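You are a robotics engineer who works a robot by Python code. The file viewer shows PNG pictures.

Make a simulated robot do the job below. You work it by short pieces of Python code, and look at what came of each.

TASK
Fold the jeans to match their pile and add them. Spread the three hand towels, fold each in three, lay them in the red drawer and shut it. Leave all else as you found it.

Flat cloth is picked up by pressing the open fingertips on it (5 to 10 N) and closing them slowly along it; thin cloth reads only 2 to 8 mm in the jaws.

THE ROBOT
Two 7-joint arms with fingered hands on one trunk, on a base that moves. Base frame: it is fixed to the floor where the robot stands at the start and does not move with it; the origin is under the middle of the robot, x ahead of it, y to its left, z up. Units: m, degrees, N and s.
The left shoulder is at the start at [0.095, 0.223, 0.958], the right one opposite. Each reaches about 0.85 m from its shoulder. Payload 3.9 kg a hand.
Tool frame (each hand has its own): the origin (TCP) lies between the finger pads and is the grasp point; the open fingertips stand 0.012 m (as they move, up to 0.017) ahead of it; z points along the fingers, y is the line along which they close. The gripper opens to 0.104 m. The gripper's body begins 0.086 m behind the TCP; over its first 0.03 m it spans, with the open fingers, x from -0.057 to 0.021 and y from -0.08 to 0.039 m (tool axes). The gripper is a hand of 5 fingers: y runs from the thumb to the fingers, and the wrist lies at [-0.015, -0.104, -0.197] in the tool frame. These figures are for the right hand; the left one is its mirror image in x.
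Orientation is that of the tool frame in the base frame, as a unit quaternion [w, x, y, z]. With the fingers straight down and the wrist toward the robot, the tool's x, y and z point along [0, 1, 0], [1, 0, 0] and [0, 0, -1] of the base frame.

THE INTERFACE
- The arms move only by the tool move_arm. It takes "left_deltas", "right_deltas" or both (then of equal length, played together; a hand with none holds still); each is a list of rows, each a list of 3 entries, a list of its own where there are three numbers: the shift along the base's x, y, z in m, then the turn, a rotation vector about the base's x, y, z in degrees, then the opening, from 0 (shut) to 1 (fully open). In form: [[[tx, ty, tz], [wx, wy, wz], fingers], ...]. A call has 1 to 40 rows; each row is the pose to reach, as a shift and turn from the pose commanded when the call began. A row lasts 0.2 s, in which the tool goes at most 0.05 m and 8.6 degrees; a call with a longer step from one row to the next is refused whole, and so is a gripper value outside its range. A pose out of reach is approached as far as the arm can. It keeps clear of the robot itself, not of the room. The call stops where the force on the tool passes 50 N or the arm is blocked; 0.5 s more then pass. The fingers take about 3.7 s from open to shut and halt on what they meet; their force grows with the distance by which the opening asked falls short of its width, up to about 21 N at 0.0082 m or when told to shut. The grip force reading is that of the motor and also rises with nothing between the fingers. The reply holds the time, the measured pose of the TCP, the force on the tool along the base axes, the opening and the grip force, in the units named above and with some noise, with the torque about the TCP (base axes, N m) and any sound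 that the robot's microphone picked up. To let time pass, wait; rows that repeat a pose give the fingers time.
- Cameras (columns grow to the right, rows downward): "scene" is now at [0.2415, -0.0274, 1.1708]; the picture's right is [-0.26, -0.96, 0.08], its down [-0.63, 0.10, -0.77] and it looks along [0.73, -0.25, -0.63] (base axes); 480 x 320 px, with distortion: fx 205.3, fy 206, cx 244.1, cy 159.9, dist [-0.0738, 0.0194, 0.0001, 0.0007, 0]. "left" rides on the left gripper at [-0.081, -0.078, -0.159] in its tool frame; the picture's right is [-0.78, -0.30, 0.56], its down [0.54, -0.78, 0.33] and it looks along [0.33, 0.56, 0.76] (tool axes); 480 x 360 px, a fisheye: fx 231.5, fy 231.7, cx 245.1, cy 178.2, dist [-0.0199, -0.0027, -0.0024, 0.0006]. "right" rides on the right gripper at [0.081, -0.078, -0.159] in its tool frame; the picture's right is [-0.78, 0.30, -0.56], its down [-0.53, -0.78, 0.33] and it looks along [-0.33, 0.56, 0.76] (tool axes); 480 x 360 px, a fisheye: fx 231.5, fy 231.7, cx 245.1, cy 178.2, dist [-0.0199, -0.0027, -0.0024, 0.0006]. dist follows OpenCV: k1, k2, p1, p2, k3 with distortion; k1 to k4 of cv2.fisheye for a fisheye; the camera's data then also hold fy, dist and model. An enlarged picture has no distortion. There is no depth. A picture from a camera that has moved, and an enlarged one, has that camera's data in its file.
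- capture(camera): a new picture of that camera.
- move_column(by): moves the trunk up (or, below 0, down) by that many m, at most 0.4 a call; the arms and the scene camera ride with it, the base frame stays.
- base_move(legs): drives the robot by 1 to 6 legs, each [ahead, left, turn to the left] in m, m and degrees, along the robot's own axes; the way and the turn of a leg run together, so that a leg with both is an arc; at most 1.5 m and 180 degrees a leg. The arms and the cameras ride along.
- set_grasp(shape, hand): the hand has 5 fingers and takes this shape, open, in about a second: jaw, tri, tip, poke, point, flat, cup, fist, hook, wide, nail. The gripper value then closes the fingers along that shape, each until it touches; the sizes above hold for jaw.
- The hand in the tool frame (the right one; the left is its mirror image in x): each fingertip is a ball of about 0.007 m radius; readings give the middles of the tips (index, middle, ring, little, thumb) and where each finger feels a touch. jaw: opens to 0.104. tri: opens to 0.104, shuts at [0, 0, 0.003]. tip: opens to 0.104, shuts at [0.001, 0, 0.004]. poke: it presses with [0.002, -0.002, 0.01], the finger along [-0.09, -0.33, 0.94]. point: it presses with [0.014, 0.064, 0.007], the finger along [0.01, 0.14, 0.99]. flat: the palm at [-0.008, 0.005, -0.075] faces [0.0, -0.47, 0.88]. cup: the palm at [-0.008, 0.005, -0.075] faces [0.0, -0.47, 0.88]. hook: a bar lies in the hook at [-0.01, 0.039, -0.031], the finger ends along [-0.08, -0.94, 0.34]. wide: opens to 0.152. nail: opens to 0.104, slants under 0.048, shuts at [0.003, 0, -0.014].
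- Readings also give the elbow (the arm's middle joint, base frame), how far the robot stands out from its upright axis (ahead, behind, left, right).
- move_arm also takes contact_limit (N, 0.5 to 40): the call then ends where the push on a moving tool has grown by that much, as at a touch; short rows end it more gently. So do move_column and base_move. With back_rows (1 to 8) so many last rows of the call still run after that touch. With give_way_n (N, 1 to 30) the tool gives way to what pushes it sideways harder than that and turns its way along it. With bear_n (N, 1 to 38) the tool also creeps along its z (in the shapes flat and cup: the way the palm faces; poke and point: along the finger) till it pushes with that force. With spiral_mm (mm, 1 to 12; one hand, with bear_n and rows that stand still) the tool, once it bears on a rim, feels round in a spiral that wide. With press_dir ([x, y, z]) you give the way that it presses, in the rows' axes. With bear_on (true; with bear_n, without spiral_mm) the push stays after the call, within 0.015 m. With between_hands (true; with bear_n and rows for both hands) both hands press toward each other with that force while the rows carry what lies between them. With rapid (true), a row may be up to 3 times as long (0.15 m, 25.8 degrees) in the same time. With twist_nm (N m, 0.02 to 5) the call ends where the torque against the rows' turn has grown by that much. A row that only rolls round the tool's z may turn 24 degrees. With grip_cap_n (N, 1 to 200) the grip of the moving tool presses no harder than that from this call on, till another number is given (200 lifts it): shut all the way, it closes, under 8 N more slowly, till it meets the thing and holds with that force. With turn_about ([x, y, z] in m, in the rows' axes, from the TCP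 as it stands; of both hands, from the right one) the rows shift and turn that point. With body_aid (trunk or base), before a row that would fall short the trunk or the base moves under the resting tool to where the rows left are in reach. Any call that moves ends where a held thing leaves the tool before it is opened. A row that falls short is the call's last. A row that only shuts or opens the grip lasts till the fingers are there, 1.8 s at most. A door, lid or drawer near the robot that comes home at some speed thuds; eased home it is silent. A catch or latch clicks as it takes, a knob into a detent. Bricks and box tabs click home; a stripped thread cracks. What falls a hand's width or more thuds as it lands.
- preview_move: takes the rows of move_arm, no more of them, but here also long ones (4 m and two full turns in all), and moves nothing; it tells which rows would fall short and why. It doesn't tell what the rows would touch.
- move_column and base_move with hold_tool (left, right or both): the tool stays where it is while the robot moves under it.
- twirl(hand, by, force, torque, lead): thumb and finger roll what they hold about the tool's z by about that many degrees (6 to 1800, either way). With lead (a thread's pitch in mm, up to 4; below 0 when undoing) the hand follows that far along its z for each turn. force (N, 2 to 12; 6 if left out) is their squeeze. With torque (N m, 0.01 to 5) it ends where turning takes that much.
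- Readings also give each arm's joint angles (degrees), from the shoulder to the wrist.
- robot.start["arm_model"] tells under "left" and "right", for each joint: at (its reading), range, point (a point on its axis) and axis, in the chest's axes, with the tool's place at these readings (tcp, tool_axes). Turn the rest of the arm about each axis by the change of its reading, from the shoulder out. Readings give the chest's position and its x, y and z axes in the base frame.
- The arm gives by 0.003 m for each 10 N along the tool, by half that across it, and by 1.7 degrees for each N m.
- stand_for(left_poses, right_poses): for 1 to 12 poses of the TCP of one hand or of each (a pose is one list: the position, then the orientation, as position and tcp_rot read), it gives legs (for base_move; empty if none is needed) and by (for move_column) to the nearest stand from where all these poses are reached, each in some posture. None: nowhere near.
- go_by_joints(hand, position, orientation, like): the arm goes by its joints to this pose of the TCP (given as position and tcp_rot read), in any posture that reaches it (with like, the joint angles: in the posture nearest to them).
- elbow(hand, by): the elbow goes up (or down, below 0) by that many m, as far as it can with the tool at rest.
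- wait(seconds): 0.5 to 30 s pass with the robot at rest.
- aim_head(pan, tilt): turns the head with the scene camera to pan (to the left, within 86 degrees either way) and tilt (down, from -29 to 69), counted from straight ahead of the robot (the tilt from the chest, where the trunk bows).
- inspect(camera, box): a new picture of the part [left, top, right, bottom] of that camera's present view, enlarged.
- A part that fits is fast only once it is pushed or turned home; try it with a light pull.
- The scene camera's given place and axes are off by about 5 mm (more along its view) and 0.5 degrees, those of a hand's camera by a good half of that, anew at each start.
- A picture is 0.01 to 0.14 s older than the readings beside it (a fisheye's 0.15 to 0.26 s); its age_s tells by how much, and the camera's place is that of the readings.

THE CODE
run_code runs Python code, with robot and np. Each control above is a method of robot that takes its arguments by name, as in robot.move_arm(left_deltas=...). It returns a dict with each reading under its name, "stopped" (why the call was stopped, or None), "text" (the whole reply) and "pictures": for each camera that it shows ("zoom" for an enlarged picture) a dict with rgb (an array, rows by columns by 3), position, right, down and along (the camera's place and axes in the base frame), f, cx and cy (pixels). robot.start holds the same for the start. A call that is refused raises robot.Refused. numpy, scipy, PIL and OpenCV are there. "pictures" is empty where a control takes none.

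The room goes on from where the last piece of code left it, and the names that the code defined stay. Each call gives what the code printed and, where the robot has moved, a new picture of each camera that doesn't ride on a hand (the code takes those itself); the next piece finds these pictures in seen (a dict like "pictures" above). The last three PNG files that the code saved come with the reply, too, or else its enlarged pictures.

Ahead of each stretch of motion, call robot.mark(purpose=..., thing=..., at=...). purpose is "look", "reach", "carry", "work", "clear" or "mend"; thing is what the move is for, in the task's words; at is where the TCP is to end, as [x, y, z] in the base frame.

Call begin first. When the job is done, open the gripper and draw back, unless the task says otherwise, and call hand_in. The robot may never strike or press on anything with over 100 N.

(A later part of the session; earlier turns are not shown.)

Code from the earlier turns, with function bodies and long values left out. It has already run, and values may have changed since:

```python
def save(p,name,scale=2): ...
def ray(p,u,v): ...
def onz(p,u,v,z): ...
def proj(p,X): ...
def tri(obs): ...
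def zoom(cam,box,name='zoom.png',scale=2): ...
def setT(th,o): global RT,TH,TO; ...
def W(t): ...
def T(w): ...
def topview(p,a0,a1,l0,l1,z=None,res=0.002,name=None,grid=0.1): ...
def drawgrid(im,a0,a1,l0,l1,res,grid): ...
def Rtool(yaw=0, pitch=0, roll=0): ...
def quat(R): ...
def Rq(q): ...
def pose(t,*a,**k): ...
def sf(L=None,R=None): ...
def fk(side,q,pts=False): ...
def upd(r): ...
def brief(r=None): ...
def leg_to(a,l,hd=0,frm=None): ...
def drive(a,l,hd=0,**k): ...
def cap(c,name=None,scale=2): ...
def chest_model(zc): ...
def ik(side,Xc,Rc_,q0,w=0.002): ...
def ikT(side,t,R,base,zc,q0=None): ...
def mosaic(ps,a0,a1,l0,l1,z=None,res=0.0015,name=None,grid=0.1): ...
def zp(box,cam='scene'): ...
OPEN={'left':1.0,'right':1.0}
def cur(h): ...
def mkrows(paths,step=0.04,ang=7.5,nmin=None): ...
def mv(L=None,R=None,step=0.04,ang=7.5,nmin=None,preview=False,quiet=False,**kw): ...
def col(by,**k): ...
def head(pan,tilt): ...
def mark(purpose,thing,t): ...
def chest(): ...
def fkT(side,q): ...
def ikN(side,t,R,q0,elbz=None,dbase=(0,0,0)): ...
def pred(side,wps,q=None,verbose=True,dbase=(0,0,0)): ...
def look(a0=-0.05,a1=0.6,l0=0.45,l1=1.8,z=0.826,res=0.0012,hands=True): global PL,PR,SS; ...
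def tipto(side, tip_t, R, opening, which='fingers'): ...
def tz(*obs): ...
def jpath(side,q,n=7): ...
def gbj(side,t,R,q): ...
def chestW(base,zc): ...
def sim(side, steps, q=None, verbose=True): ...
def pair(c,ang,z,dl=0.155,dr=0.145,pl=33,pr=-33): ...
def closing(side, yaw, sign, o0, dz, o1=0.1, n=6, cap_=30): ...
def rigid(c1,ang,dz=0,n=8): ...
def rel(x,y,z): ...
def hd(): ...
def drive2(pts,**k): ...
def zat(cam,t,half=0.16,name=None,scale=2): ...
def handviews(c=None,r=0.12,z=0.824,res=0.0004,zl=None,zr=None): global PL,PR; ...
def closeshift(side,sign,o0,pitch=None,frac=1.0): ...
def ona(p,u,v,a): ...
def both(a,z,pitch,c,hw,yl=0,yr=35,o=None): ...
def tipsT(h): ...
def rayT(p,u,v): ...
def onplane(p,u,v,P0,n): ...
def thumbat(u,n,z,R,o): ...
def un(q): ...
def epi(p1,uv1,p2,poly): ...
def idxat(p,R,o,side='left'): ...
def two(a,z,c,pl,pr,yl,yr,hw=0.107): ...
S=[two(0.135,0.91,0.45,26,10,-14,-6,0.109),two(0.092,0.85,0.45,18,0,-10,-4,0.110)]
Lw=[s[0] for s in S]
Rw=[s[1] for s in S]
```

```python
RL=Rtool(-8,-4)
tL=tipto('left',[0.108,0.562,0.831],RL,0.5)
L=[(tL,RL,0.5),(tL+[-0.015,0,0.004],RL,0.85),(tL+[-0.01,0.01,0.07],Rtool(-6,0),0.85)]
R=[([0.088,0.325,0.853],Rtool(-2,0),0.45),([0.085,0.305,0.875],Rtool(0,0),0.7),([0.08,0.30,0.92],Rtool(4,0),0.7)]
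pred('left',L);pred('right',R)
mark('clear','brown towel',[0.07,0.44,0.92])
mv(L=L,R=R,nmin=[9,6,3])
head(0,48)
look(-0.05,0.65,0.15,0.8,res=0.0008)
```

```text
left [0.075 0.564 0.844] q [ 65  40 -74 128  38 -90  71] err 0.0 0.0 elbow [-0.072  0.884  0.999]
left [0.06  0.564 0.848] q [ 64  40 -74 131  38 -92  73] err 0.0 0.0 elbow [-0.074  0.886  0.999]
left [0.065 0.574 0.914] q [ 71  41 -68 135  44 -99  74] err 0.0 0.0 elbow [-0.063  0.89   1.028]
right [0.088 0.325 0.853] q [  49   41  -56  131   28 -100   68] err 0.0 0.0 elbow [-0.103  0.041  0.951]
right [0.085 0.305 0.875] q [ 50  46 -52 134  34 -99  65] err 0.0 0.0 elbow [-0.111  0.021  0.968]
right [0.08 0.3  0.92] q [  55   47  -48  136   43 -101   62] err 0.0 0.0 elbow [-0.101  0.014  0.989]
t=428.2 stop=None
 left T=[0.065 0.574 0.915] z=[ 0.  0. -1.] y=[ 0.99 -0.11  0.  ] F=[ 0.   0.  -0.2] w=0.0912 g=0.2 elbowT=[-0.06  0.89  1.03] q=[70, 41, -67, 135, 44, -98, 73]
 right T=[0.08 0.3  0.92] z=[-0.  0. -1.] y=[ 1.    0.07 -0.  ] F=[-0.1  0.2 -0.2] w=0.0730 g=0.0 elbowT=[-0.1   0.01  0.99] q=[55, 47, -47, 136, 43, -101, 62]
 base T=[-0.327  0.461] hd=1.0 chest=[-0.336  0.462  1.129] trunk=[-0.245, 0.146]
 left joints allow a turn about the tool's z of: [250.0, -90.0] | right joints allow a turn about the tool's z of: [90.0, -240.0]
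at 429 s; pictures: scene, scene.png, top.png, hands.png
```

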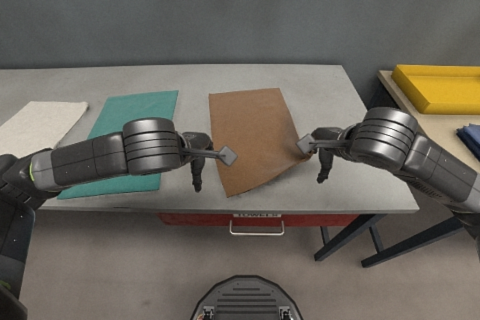

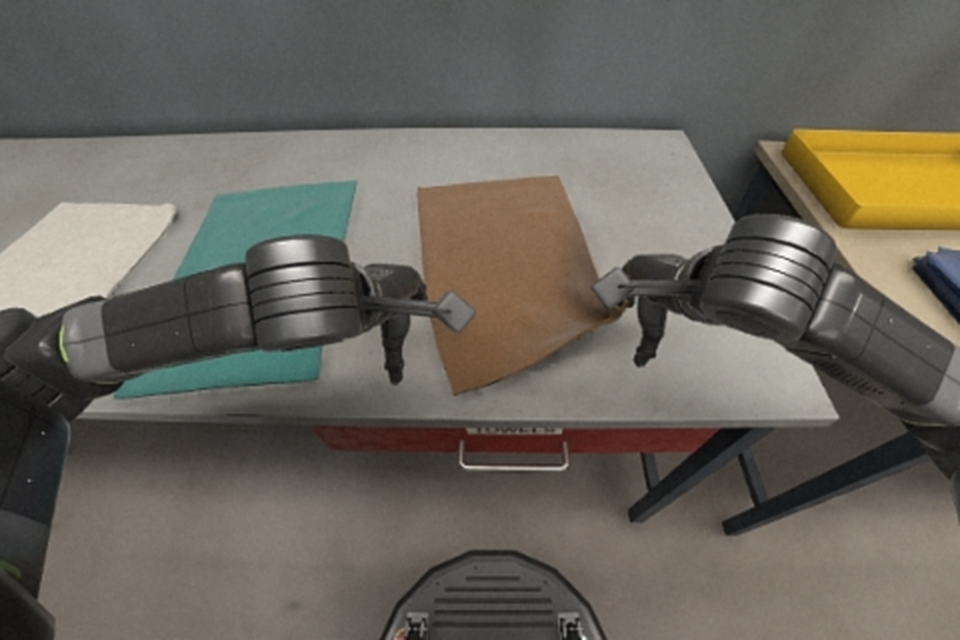

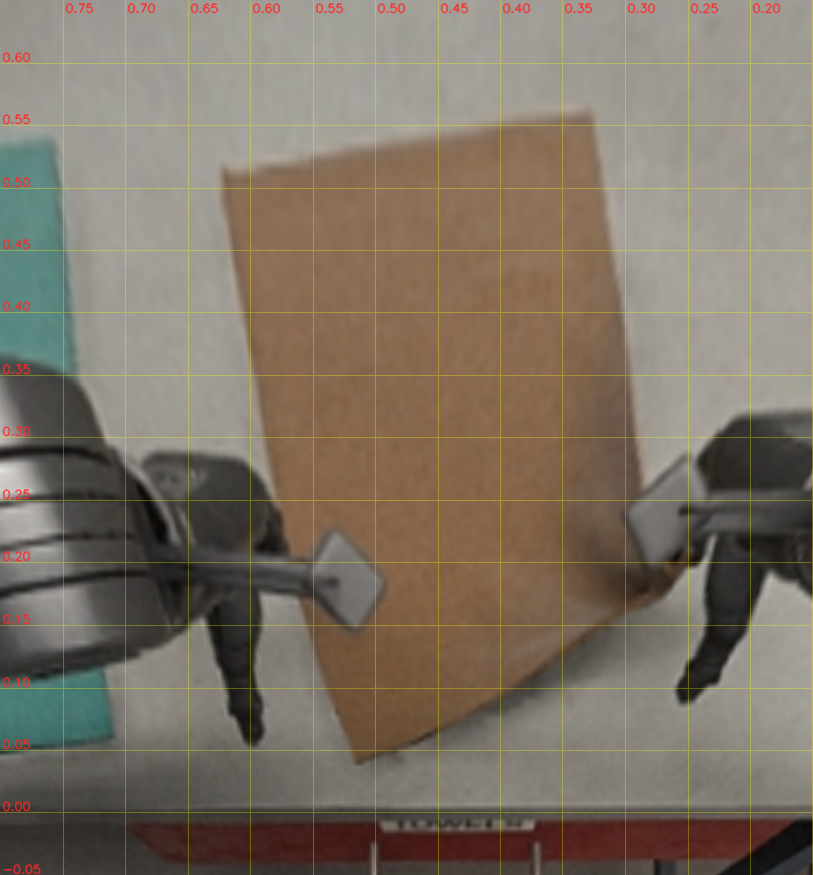

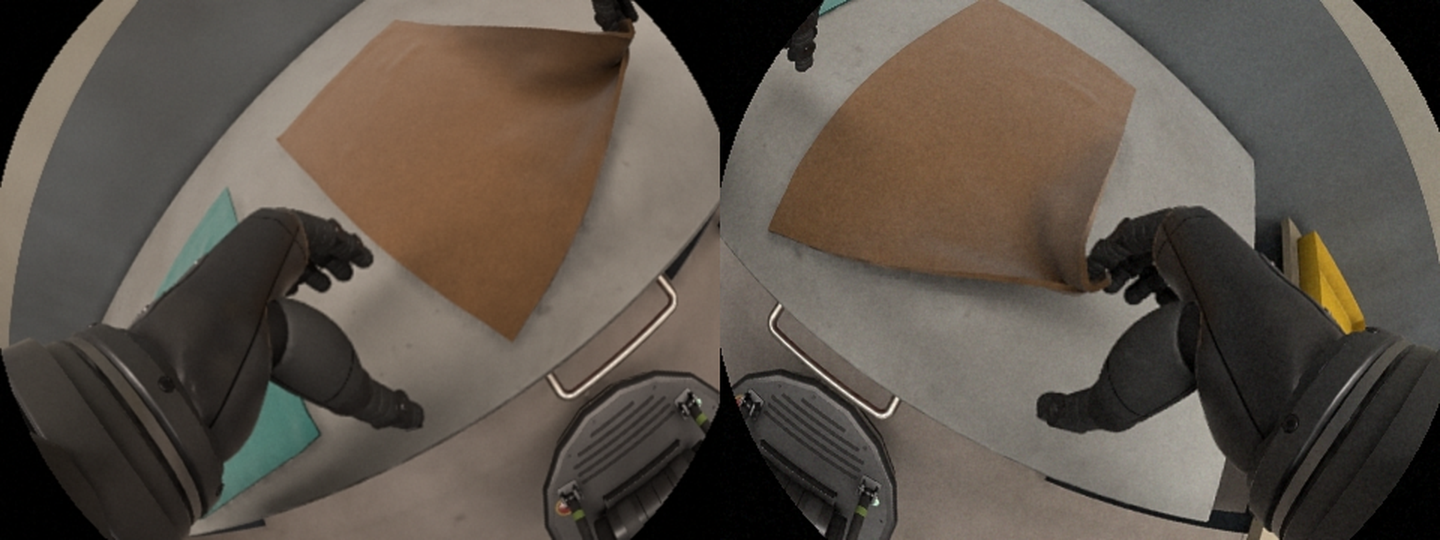

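```python
tp=tipsT('right'); print(np.round(tp,3))
ZR=zat('right',tp[0],0.05,'z3.png'); ZL=zat('left',tp[0],0.05,'z2.png'); ZS=zat('scene',tp[0],0.08,'z1.png')
```

```text
[[0.123 0.309 0.915]
 [0.123 0.293 0.915]
 [0.125 0.275 0.919]
 [0.129 0.261 0.933]
 [0.036 0.297 0.916]]
at 429 s; pictures: z3.png, z2.png, z1.png
```

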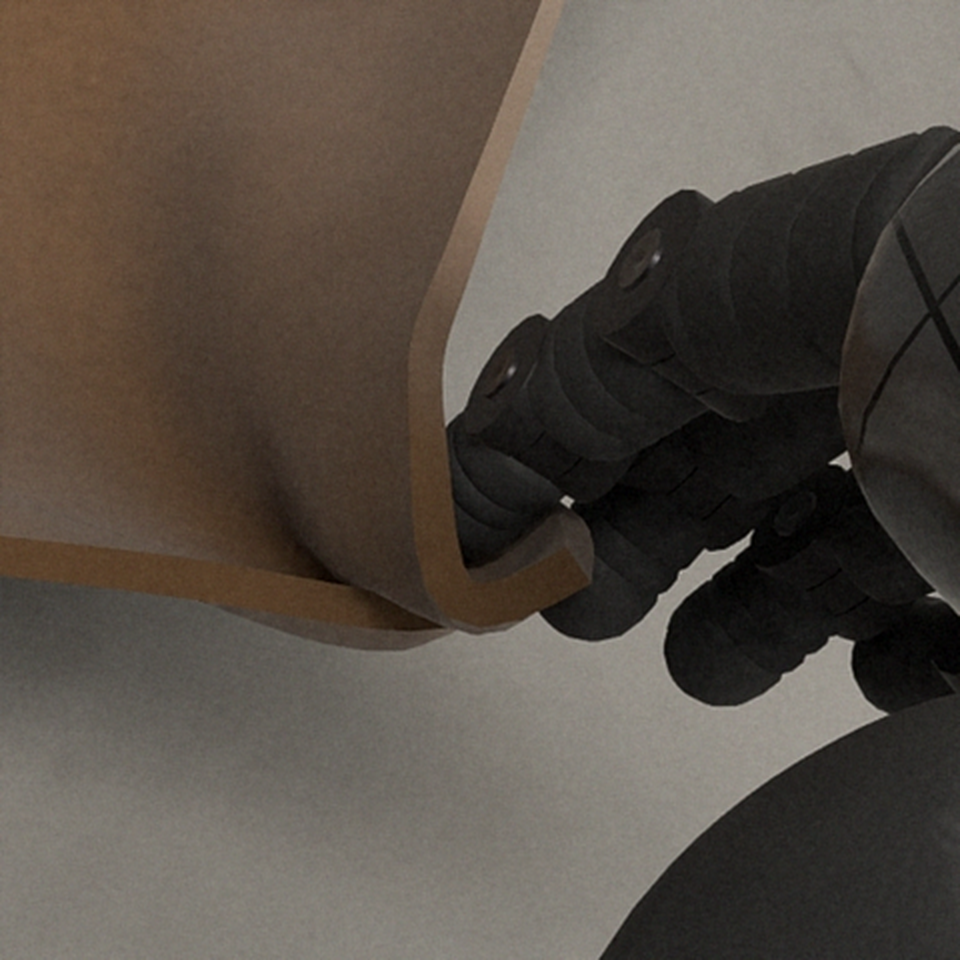

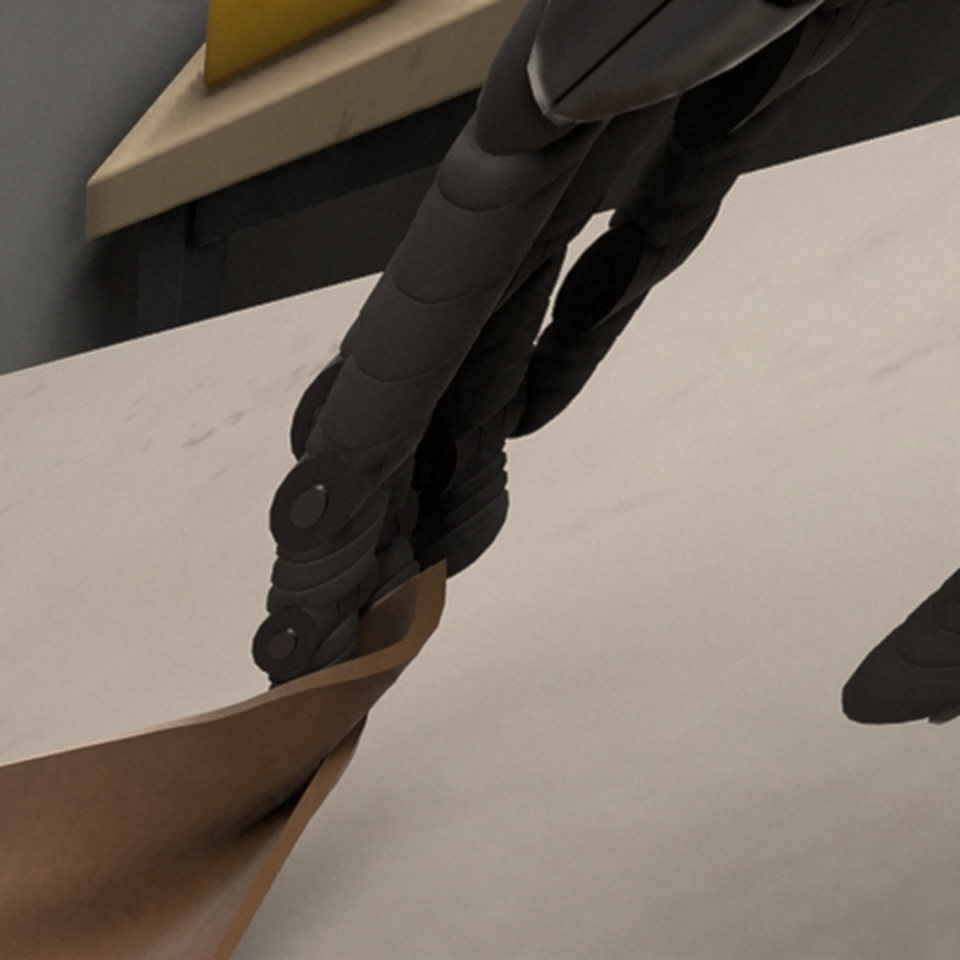

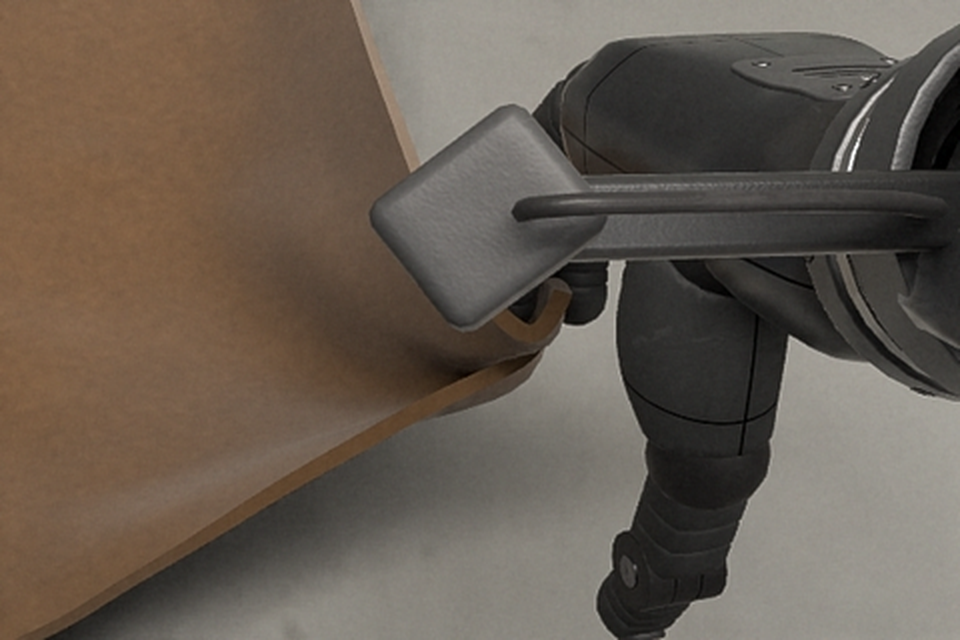

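```python
mark('mend','brown towel corner wedged between two fingers',[0.07,0.275,0.86])
R=[([0.07,0.272,0.862],Rtool(4,0),0.7)]
pred('right',R)
mv(R=R,step=0.02)
r=upd(robot.set_grasp(shape='tip',hand='right')); brief(r); OPEN['right']=1.0
tp=tipsT('right'); print(np.round(tp,3))
look(-0.05,0.65,0.15,0.8,res=0.0008)
```

```text
right [0.07  0.272 0.862] q [ 45  55 -50 137  36 -89  61] err 0.0 0.0 elbow [-0.152 -0.019  0.984]
t=430.7 stop=None
 left T=[0.065 0.574 0.915] z=[ 0.  0. -1.] y=[ 0.99 -0.11  0.  ] F=[-0.1 -0.1 -0.1] w=0.0912 g=0.1 elbowT=[-0.06  0.89  1.03] q=[70, 41, -68, 135, 44, -98, 73]
 right T=[0.07  0.272 0.862] z=[-0.    0.01 -1.  ] y=[ 1.    0.07 -0.  ] F=[ 0.1  0.3 -0.2] w=0.0733 g=0.0 elbowT=[-0.15 -0.02  0.98] q=[44, 55, -49, 137, 36, -89, 61]
 base T=[-0.327  0.461] hd=1.0 chest=[-0.336  0.462  1.129] trunk=[-0.245, 0.146]
 right joints allow a turn about the tool's z of: [30.0, -240.0]
t=431.9 stop=None
 left T=[0.065 0.574 0.915] z=[ 0.  0. -1.] y=[ 0.99 -0.11  0.  ] F=[-0.   0.1 -0.1] w=0.0912 g=0.0 elbowT=[-0.06  0.89  1.03] q=[70, 41, -68, 135, 44, -98, 73]
 right T=[0.07  0.272 0.863] z=[-0.    0.01 -1.  ] y=[ 1.    0.07 -0.  ] F=[-0.1 -0.   0. ] w=0.0912 g=0.0 elbowT=[-0.15 -0.02  0.98] q=[44, 55, -49, 137, 36, -89, 61]
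 base T=[-0.327  0.461] hd=1.0 chest=[-0.336  0.462  1.129] trunk=[-0.245, 0.146]
[[0.128 0.276 0.86 ]
 [0.067 0.262 0.908]
 [0.064 0.247 0.914]
 [0.063 0.236 0.92 ]
 [0.011 0.267 0.863]]
at 434 s; pictures: scene, scene.png, top.png, hands.png
```

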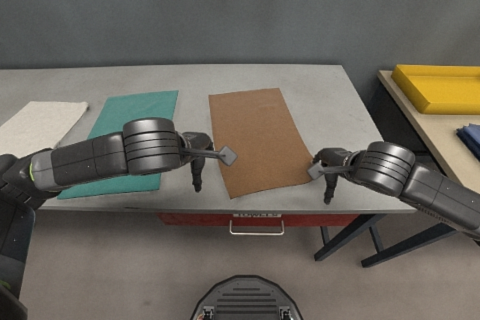

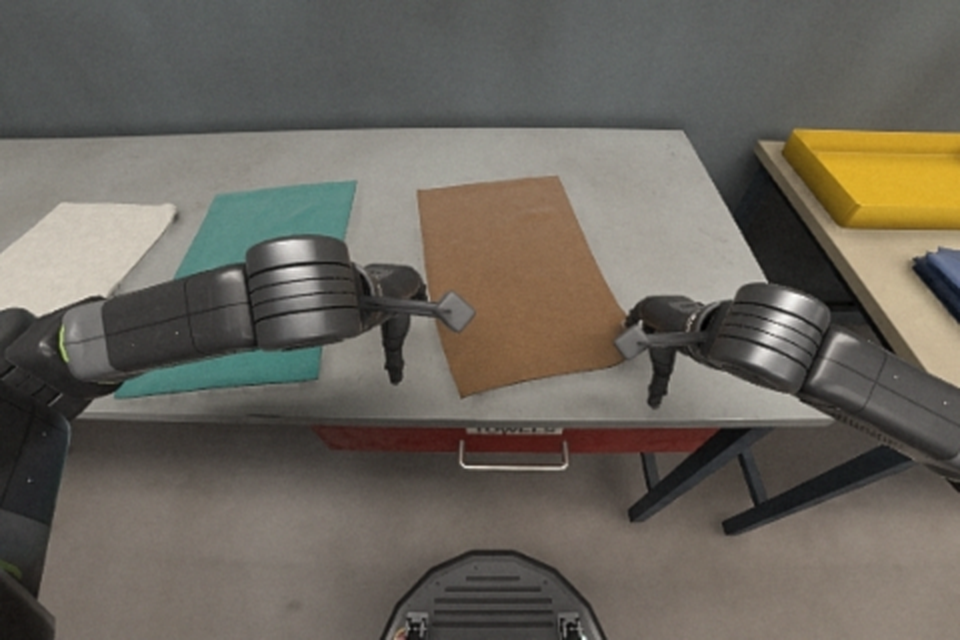

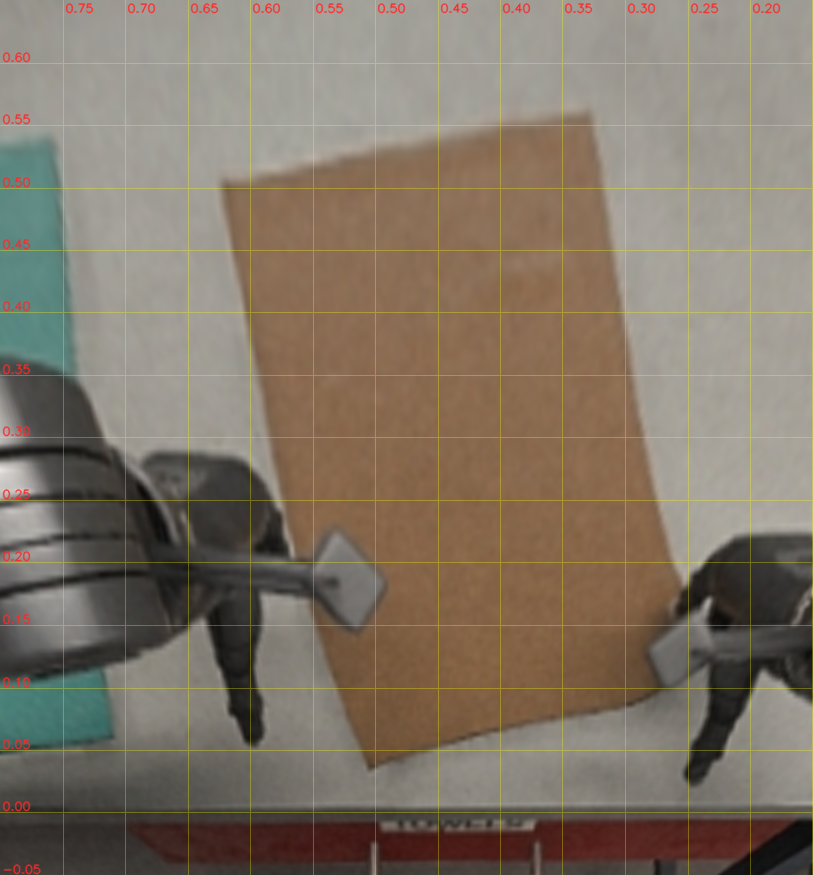

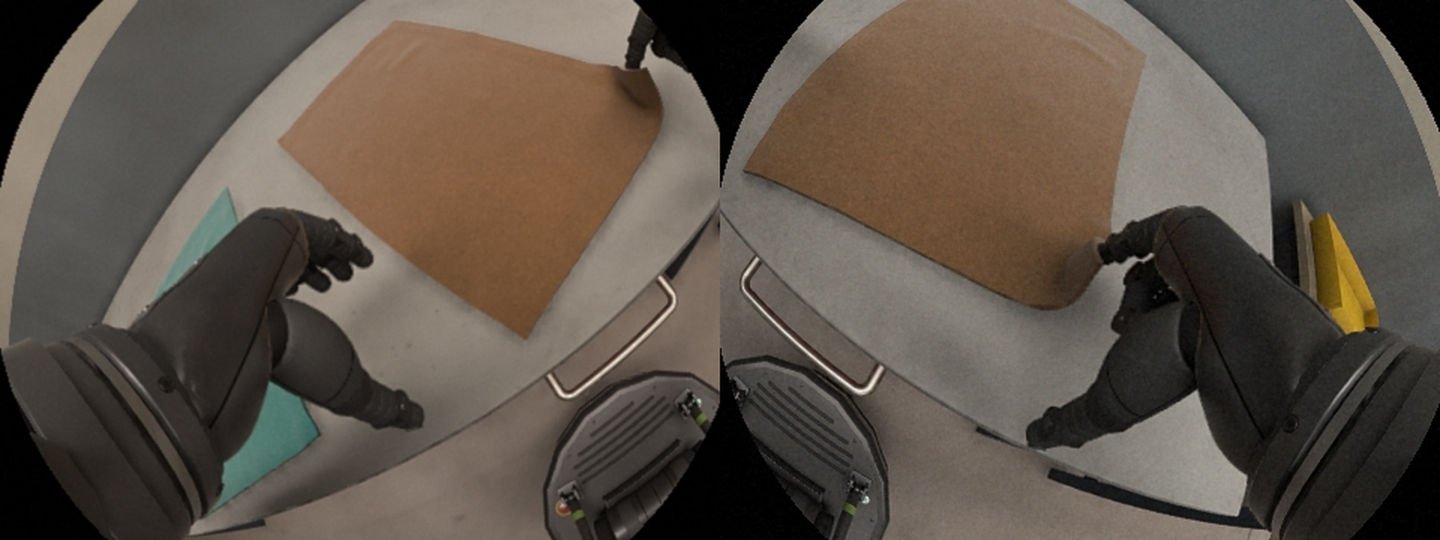

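```python
R=[([0.066,0.25,0.872],Rtool(6,0),1.0),([0.075,0.225,0.925],Rtool(14,0),1.0)]
pred('right',R)
mark('clear','brown towel',[0.075,0.225,0.925])
mv(R=R,step=0.02)
r=upd(robot.set_grasp(shape='jaw',hand='right')); OPEN['right']=1.0
look(-0.05,0.65,0.15,0.8,res=0.0008)
```

```text
right [0.066 0.25  0.872] q [ 44  61 -46 138  41 -84  58] err 0.0 0.0 elbow [-0.172 -0.038  1.004]
right [0.075 0.225 0.925] q [ 49  68 -40 135  58 -79  45] err 0.0 0.0 elbow [-0.185 -0.058  1.043]
t=436.8 stop=None
 left T=[0.065 0.573 0.915] z=[ 0.  0. -1.] y=[ 0.99 -0.11  0.  ] F=[0.1 0.  0. ] w=0.0912 g=0.0 elbowT=[-0.06  0.89  1.03] q=[70, 41, -68, 135, 44, -98, 73]
 right T=[0.075 0.225 0.924] z=[ 0.   -0.01 -1.  ] y=[ 0.97  0.24 -0.  ] F=[-0.4 -0.1 -0.1] w=0.0908 g=0.0 elbowT=[-0.18 -0.06  1.04] q=[48, 68, -39, 135, 57, -79, 45]
 base T=[-0.327  0.461] hd=1.0 chest=[-0.336  0.461  1.129] trunk=[-0.245, 0.146]
 right joints allow a turn about the tool's z of: [110.0, -220.0]
at 441 s; pictures: scene, scene.png, top.png, hands.png
```

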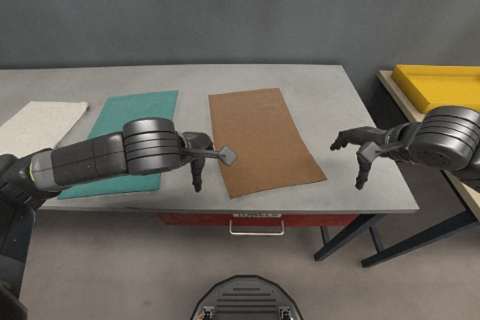

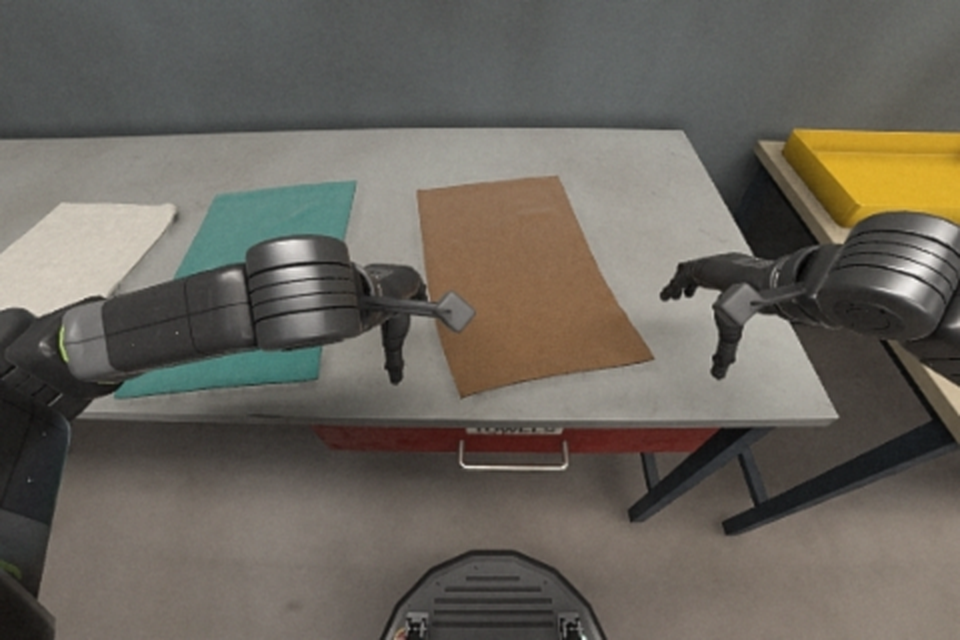

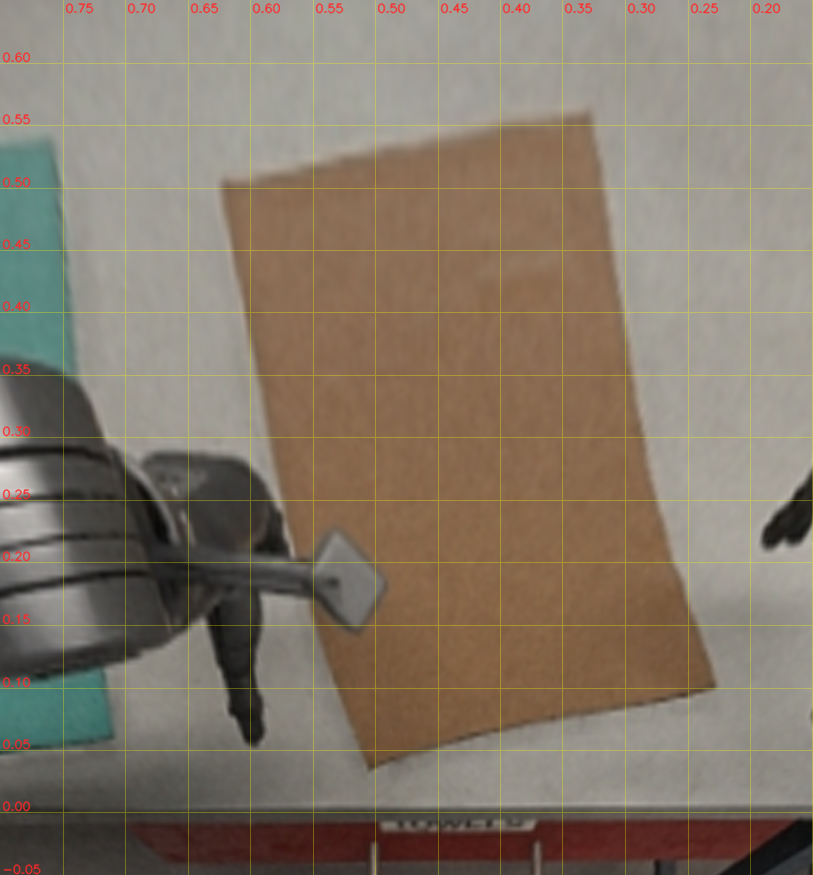

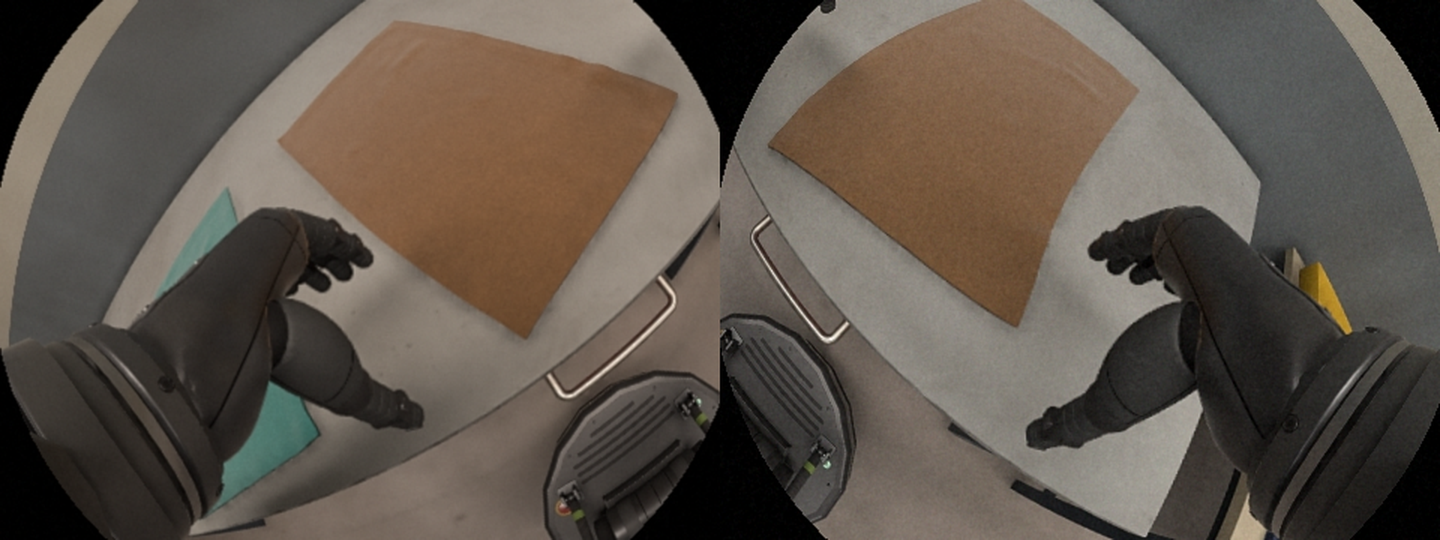

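```python
L=[(rel(0.43,0.155,0.96),Rtool(-4,8),0.5)]; R=[(rel(0.43,-0.155,0.96),Rtool(6,8),0.5)]
pred('left',L);pred('right',R)
mark('reach','white towel',[0.07,1.275,0.96])
mv(L=L,R=R,nmin=[6],quiet=True)
drive(-0.365,1.275,0)
look(-0.1,0.55,1.0,1.55,res=0.0007)
```

```text
left [0.1   0.623 0.96 ] q [ 73  50 -63 136  44 -93  69] err 0.0 0.0 elbow [-0.095  0.93   1.054]
right [0.106 0.313 0.96 ] q [  61   45  -48  136   40 -100   61] err 0.0 0.0 elbow [-0.083  0.022  1.003]
t=447.9 stop=None
 left T=[0.067 1.416 0.96 ] z=[ 0.14 -0.02 -0.99] y=[ 0.99 -0.09  0.14] F=[ 0.  -0.1  0.1] w=0.0515 g=0.0 elbowT=[-0.12  1.73  1.06] q=[73, 51, -63, 136, 44, -92, 69]
 right T=[0.066 1.106 0.96 ] z=[ 0.14  0.01 -0.99] y=[0.99 0.08 0.14] F=[-0.1 -0.4 -0.2] w=0.0515 g=0.0 elbowT=[-0.13  0.82  1.01] q=[61, 45, -48, 136, 40, -99, 61]
 base T=[-0.362  1.265] hd=-0.4 chest=[-0.372  1.263  1.13 ] trunk=[-0.245, 0.146]
at 448 s; pictures: scene, scene.png, top.png, hands.png
```

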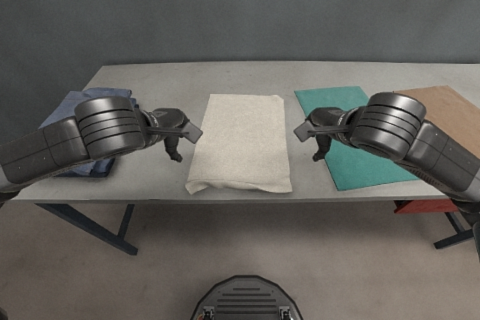

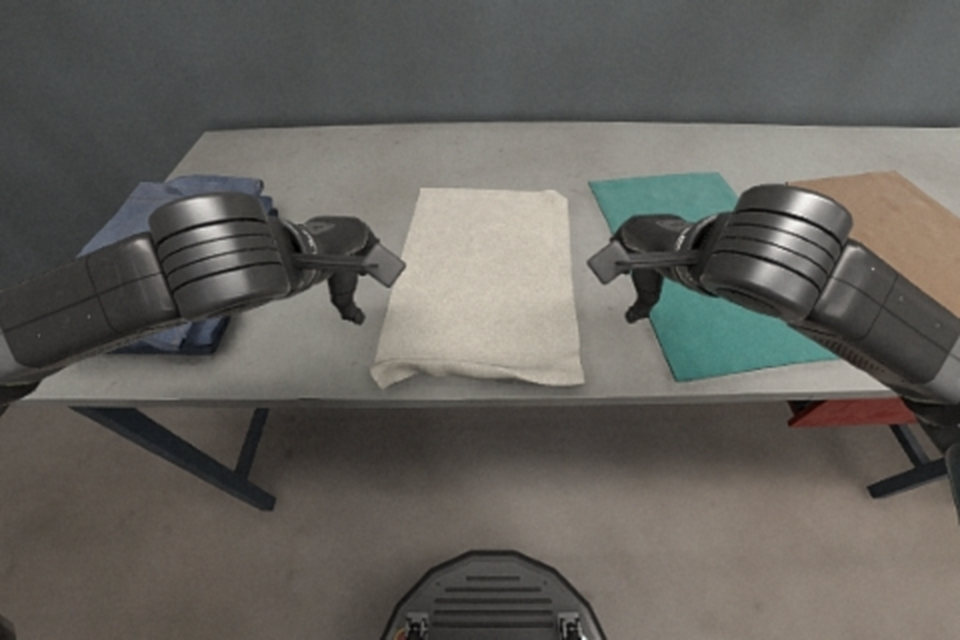

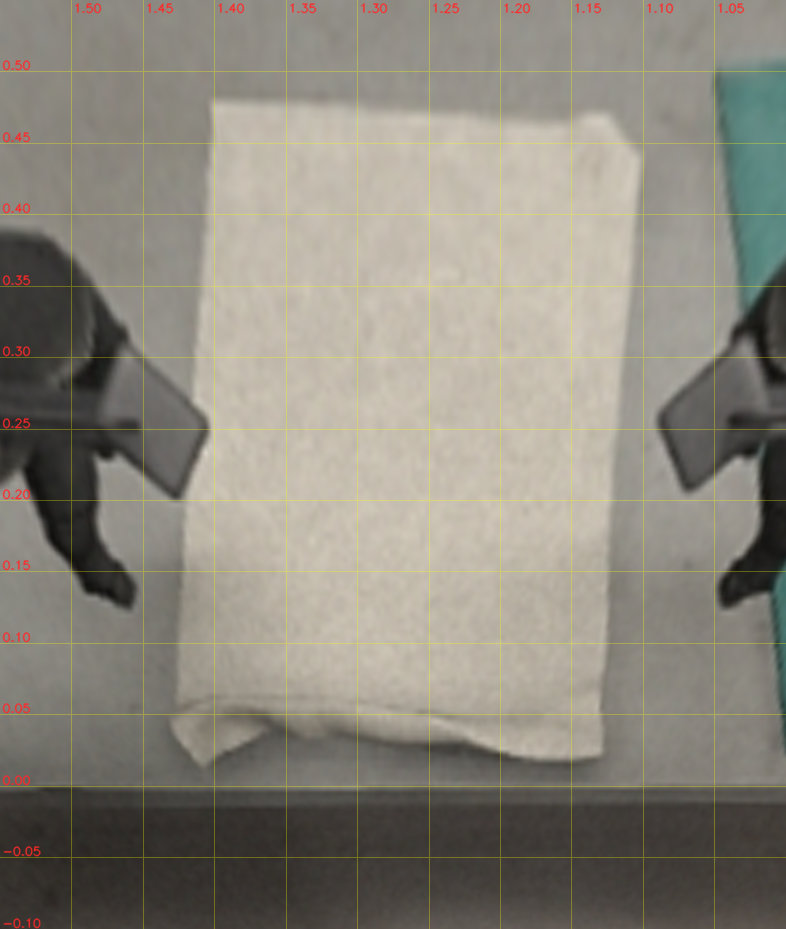

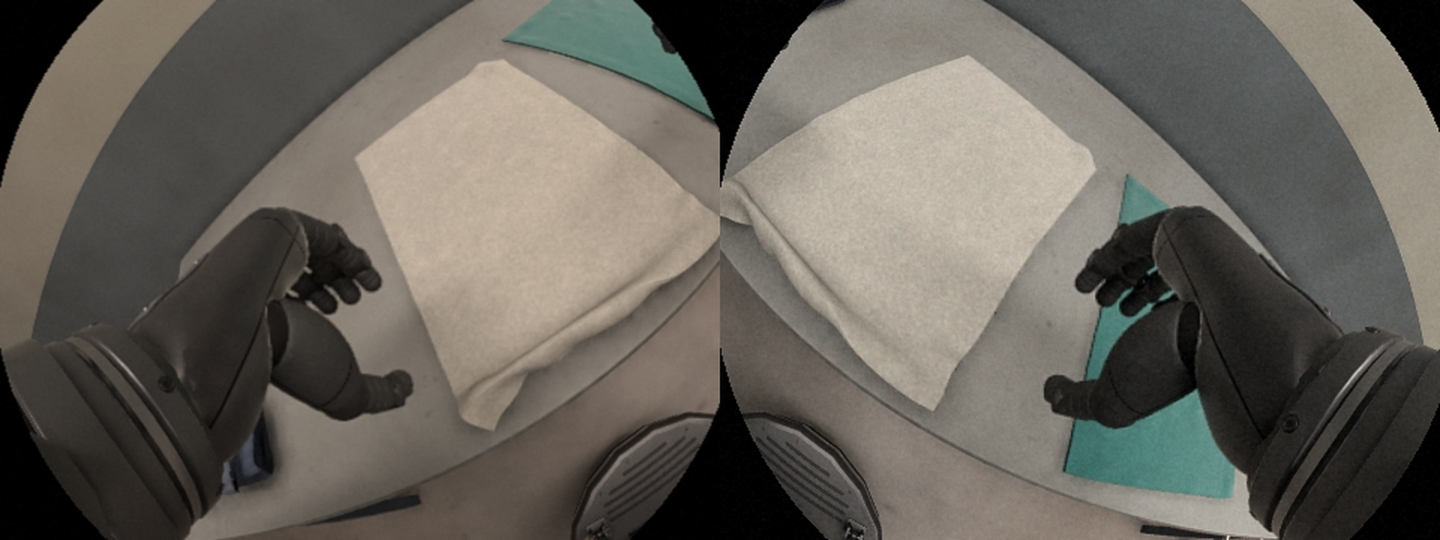

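```python
ZS=zat('scene',[0.04,1.30,0.83],0.13,'z1.png'); ZL=zat('left',[0.04,1.385,0.83],0.07,'z2.png'); ZR=zat('right',[0.04,1.22,0.83],0.10,'z3.png')
```

```text
at 448 s; pictures: z1.png, z2.png, z3.png
```

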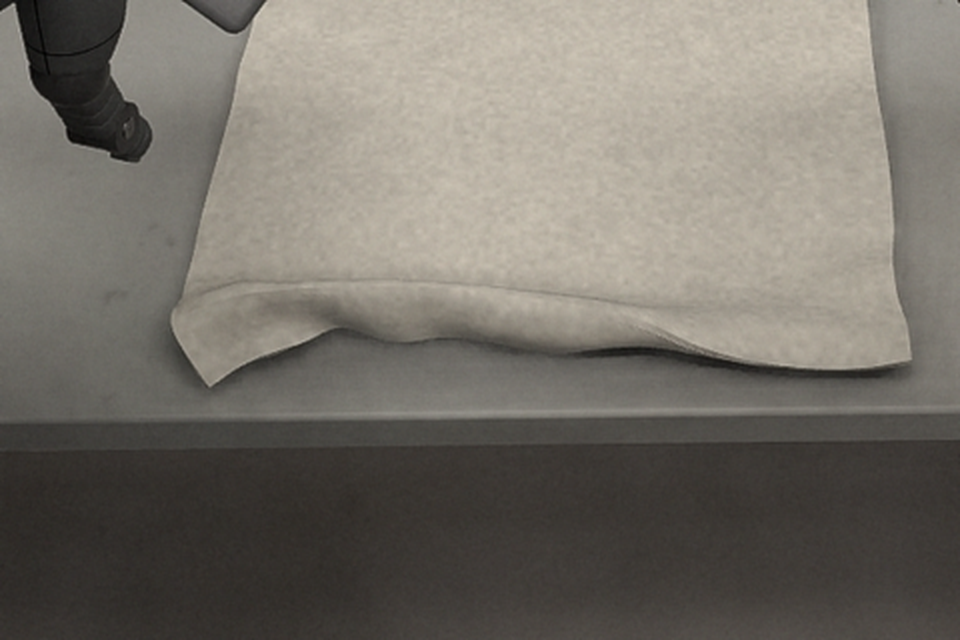

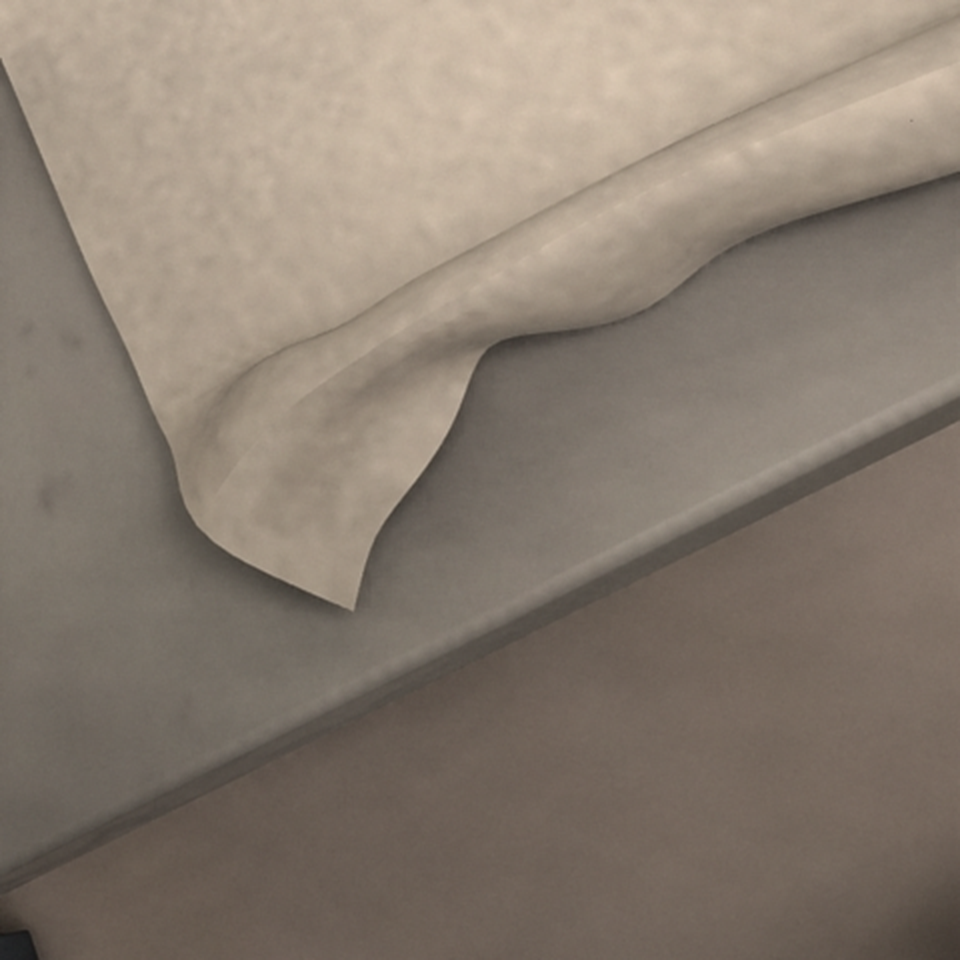

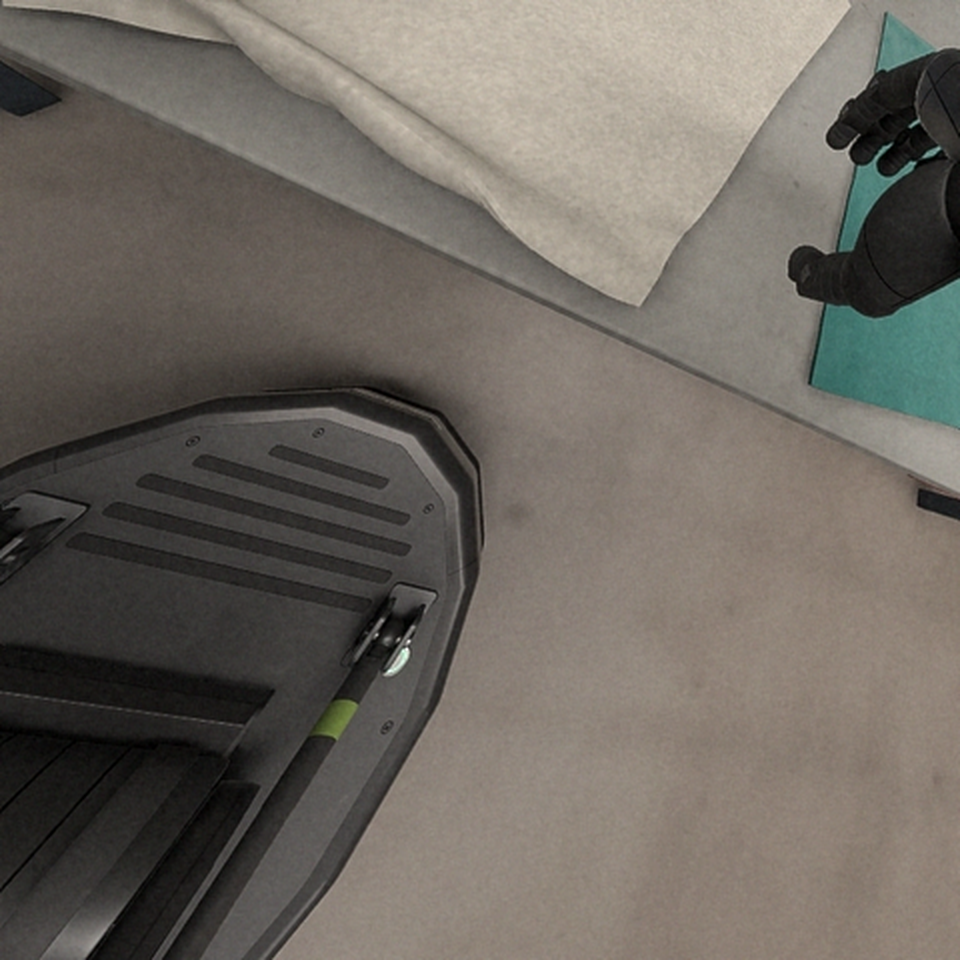

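```python
def ev(yaw): return np.array([np.cos(np.radians(yaw)),np.sin(np.radians(yaw)),0]),np.array([-np.sin(np.radians(yaw)),np.cos(np.radians(yaw)),0])
def pinchpts(cL,cR,sign,o=0.4,inset=0.028,out=0.011,z=0.836):
    cL=np.array([cL[0],cL[1],z]); cR=np.array([cR[0],cR[1],z]); d=cL-cR; yaw=np.degrees(np.arctan2(-d[0],d[1])); e,n=ev(yaw)
    off=sign*(0.0075+0.052*o-out)*e
    return cL-inset*n+off,cR+inset*n+off,yaw
tL,tR,yw=pinchpts((0.479,1.401),(0.462,1.103),-1); print(tL,tR,yw)
mark('reach','white towel far corners',(tL+tR)/2)
drive(-0.24,1.255,-1)
up=np.array([0,0,0.04])
L=[(tL+up,Rtool(yw-3,0),0.4)]; R=[(tR+up,Rtool(yw+3,0),0.4)]
pred('left',L+[(tL+[0.05,0,0],)]); pred('right',R+[(tR+[0.05,0,0],)])
mv(L=L,R=R,preview=True)
```

```text
[0.4601 1.374  0.836 ] [0.4463 1.1319 0.836 ] -3.265012409103028
t=449.6 stop=None
 left T=[0.192 1.403 0.959] z=[ 0.14 -0.02 -0.99] y=[ 0.99 -0.1   0.14] F=[0.2 0.  0. ] w=0.0515 g=0.1 elbowT=[0.   1.72 1.06] q=[73, 51, -63, 136, 44, -92, 69]
 right T=[0.188 1.093 0.96 ] z=[ 0.14  0.01 -0.99] y=[0.99 0.07 0.14] F=[ 0.1 -0.2 -0.1] w=0.0517 g=0.0 elbowT=[-0.01  0.81  1.01] q=[61, 45, -48, 136, 40, -99, 61]
 base T=[-0.243  1.256] hd=-0.7 chest=[-0.25   1.255  1.13 ] trunk=[-0.245, 0.146]
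left [0.46  1.374 0.876] q [ 79  18 -68  56  49 -64  32] err 0.0 0.0 elbow [0.1   1.558 1.05 ]
left [0.51  1.374 0.836] q [ 82   1 -64  18  55 -49  12] err 0.0 0.0 elbow [0.113 1.463 1.065]
right [0.446 1.132 0.876] q [ 73  15 -57  60  37 -71  37] err 0.0 0.0 elbow [0.087 0.961 1.022]
right [0.496 1.132 0.836] q [ 78   3 -56  29  39 -56  25] err 0.0 0.0 elbow [0.102 1.028 1.044]
8 rows: every row is in reach
left fingertips at the last pose, as now bent (base frame): [[1.26, 0.632, 0.872], [1.266, 0.648, 0.872], [1.271, 0.664, 0.875], [1.279, 0.677, 0.888], [1.199, 0.659, 0.873]]
right fingertips at the last pose, as now bent (base frame): [[1.198, 0.414, 0.873], [1.194, 0.397, 0.873], [1.192, 0.381, 0.876], [1.189, 0.366, 0.889], [1.131, 0.422, 0.874]]
at 450 s; pictures: scene
```

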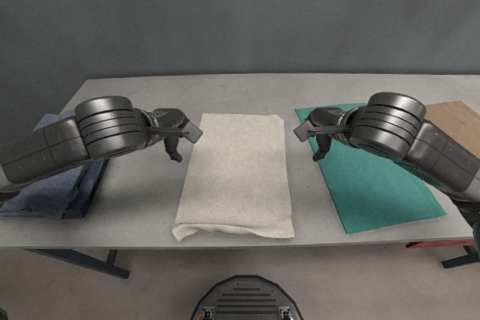

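```python
mv(L=L,R=R)
handviews()
```

```text
t=451.7 stop=None
 left T=[0.459 1.374 0.876] z=[-0.  0. -1.] y=[ 0.99 -0.11 -0.  ] F=[0.3 0.2 0.2] w=0.0424 g=0.0 elbowT=[0.1  1.56 1.05] q=[78, 19, -67, 58, 48, -64, 33]
 right T=[0.446 1.132 0.876] z=[-0. -0. -1.] y=[ 1. -0. -0.] F=[-0.5 -0.   0.5] w=0.0424 g=0.0 elbowT=[0.09 0.96 1.02] q=[73, 15, -56, 61, 36, -72, 37]
 base T=[-0.243  1.256] hd=-0.7 chest=[-0.248  1.255  1.13 ] trunk=[-0.245, 0.146]
 left joints allow a turn about the tool's z of: [50.0, -60.0] | right joints allow a turn about the tool's z of: [60.0, -60.0]
at 452 s; pictures: scene, hands.png, t1.png
```

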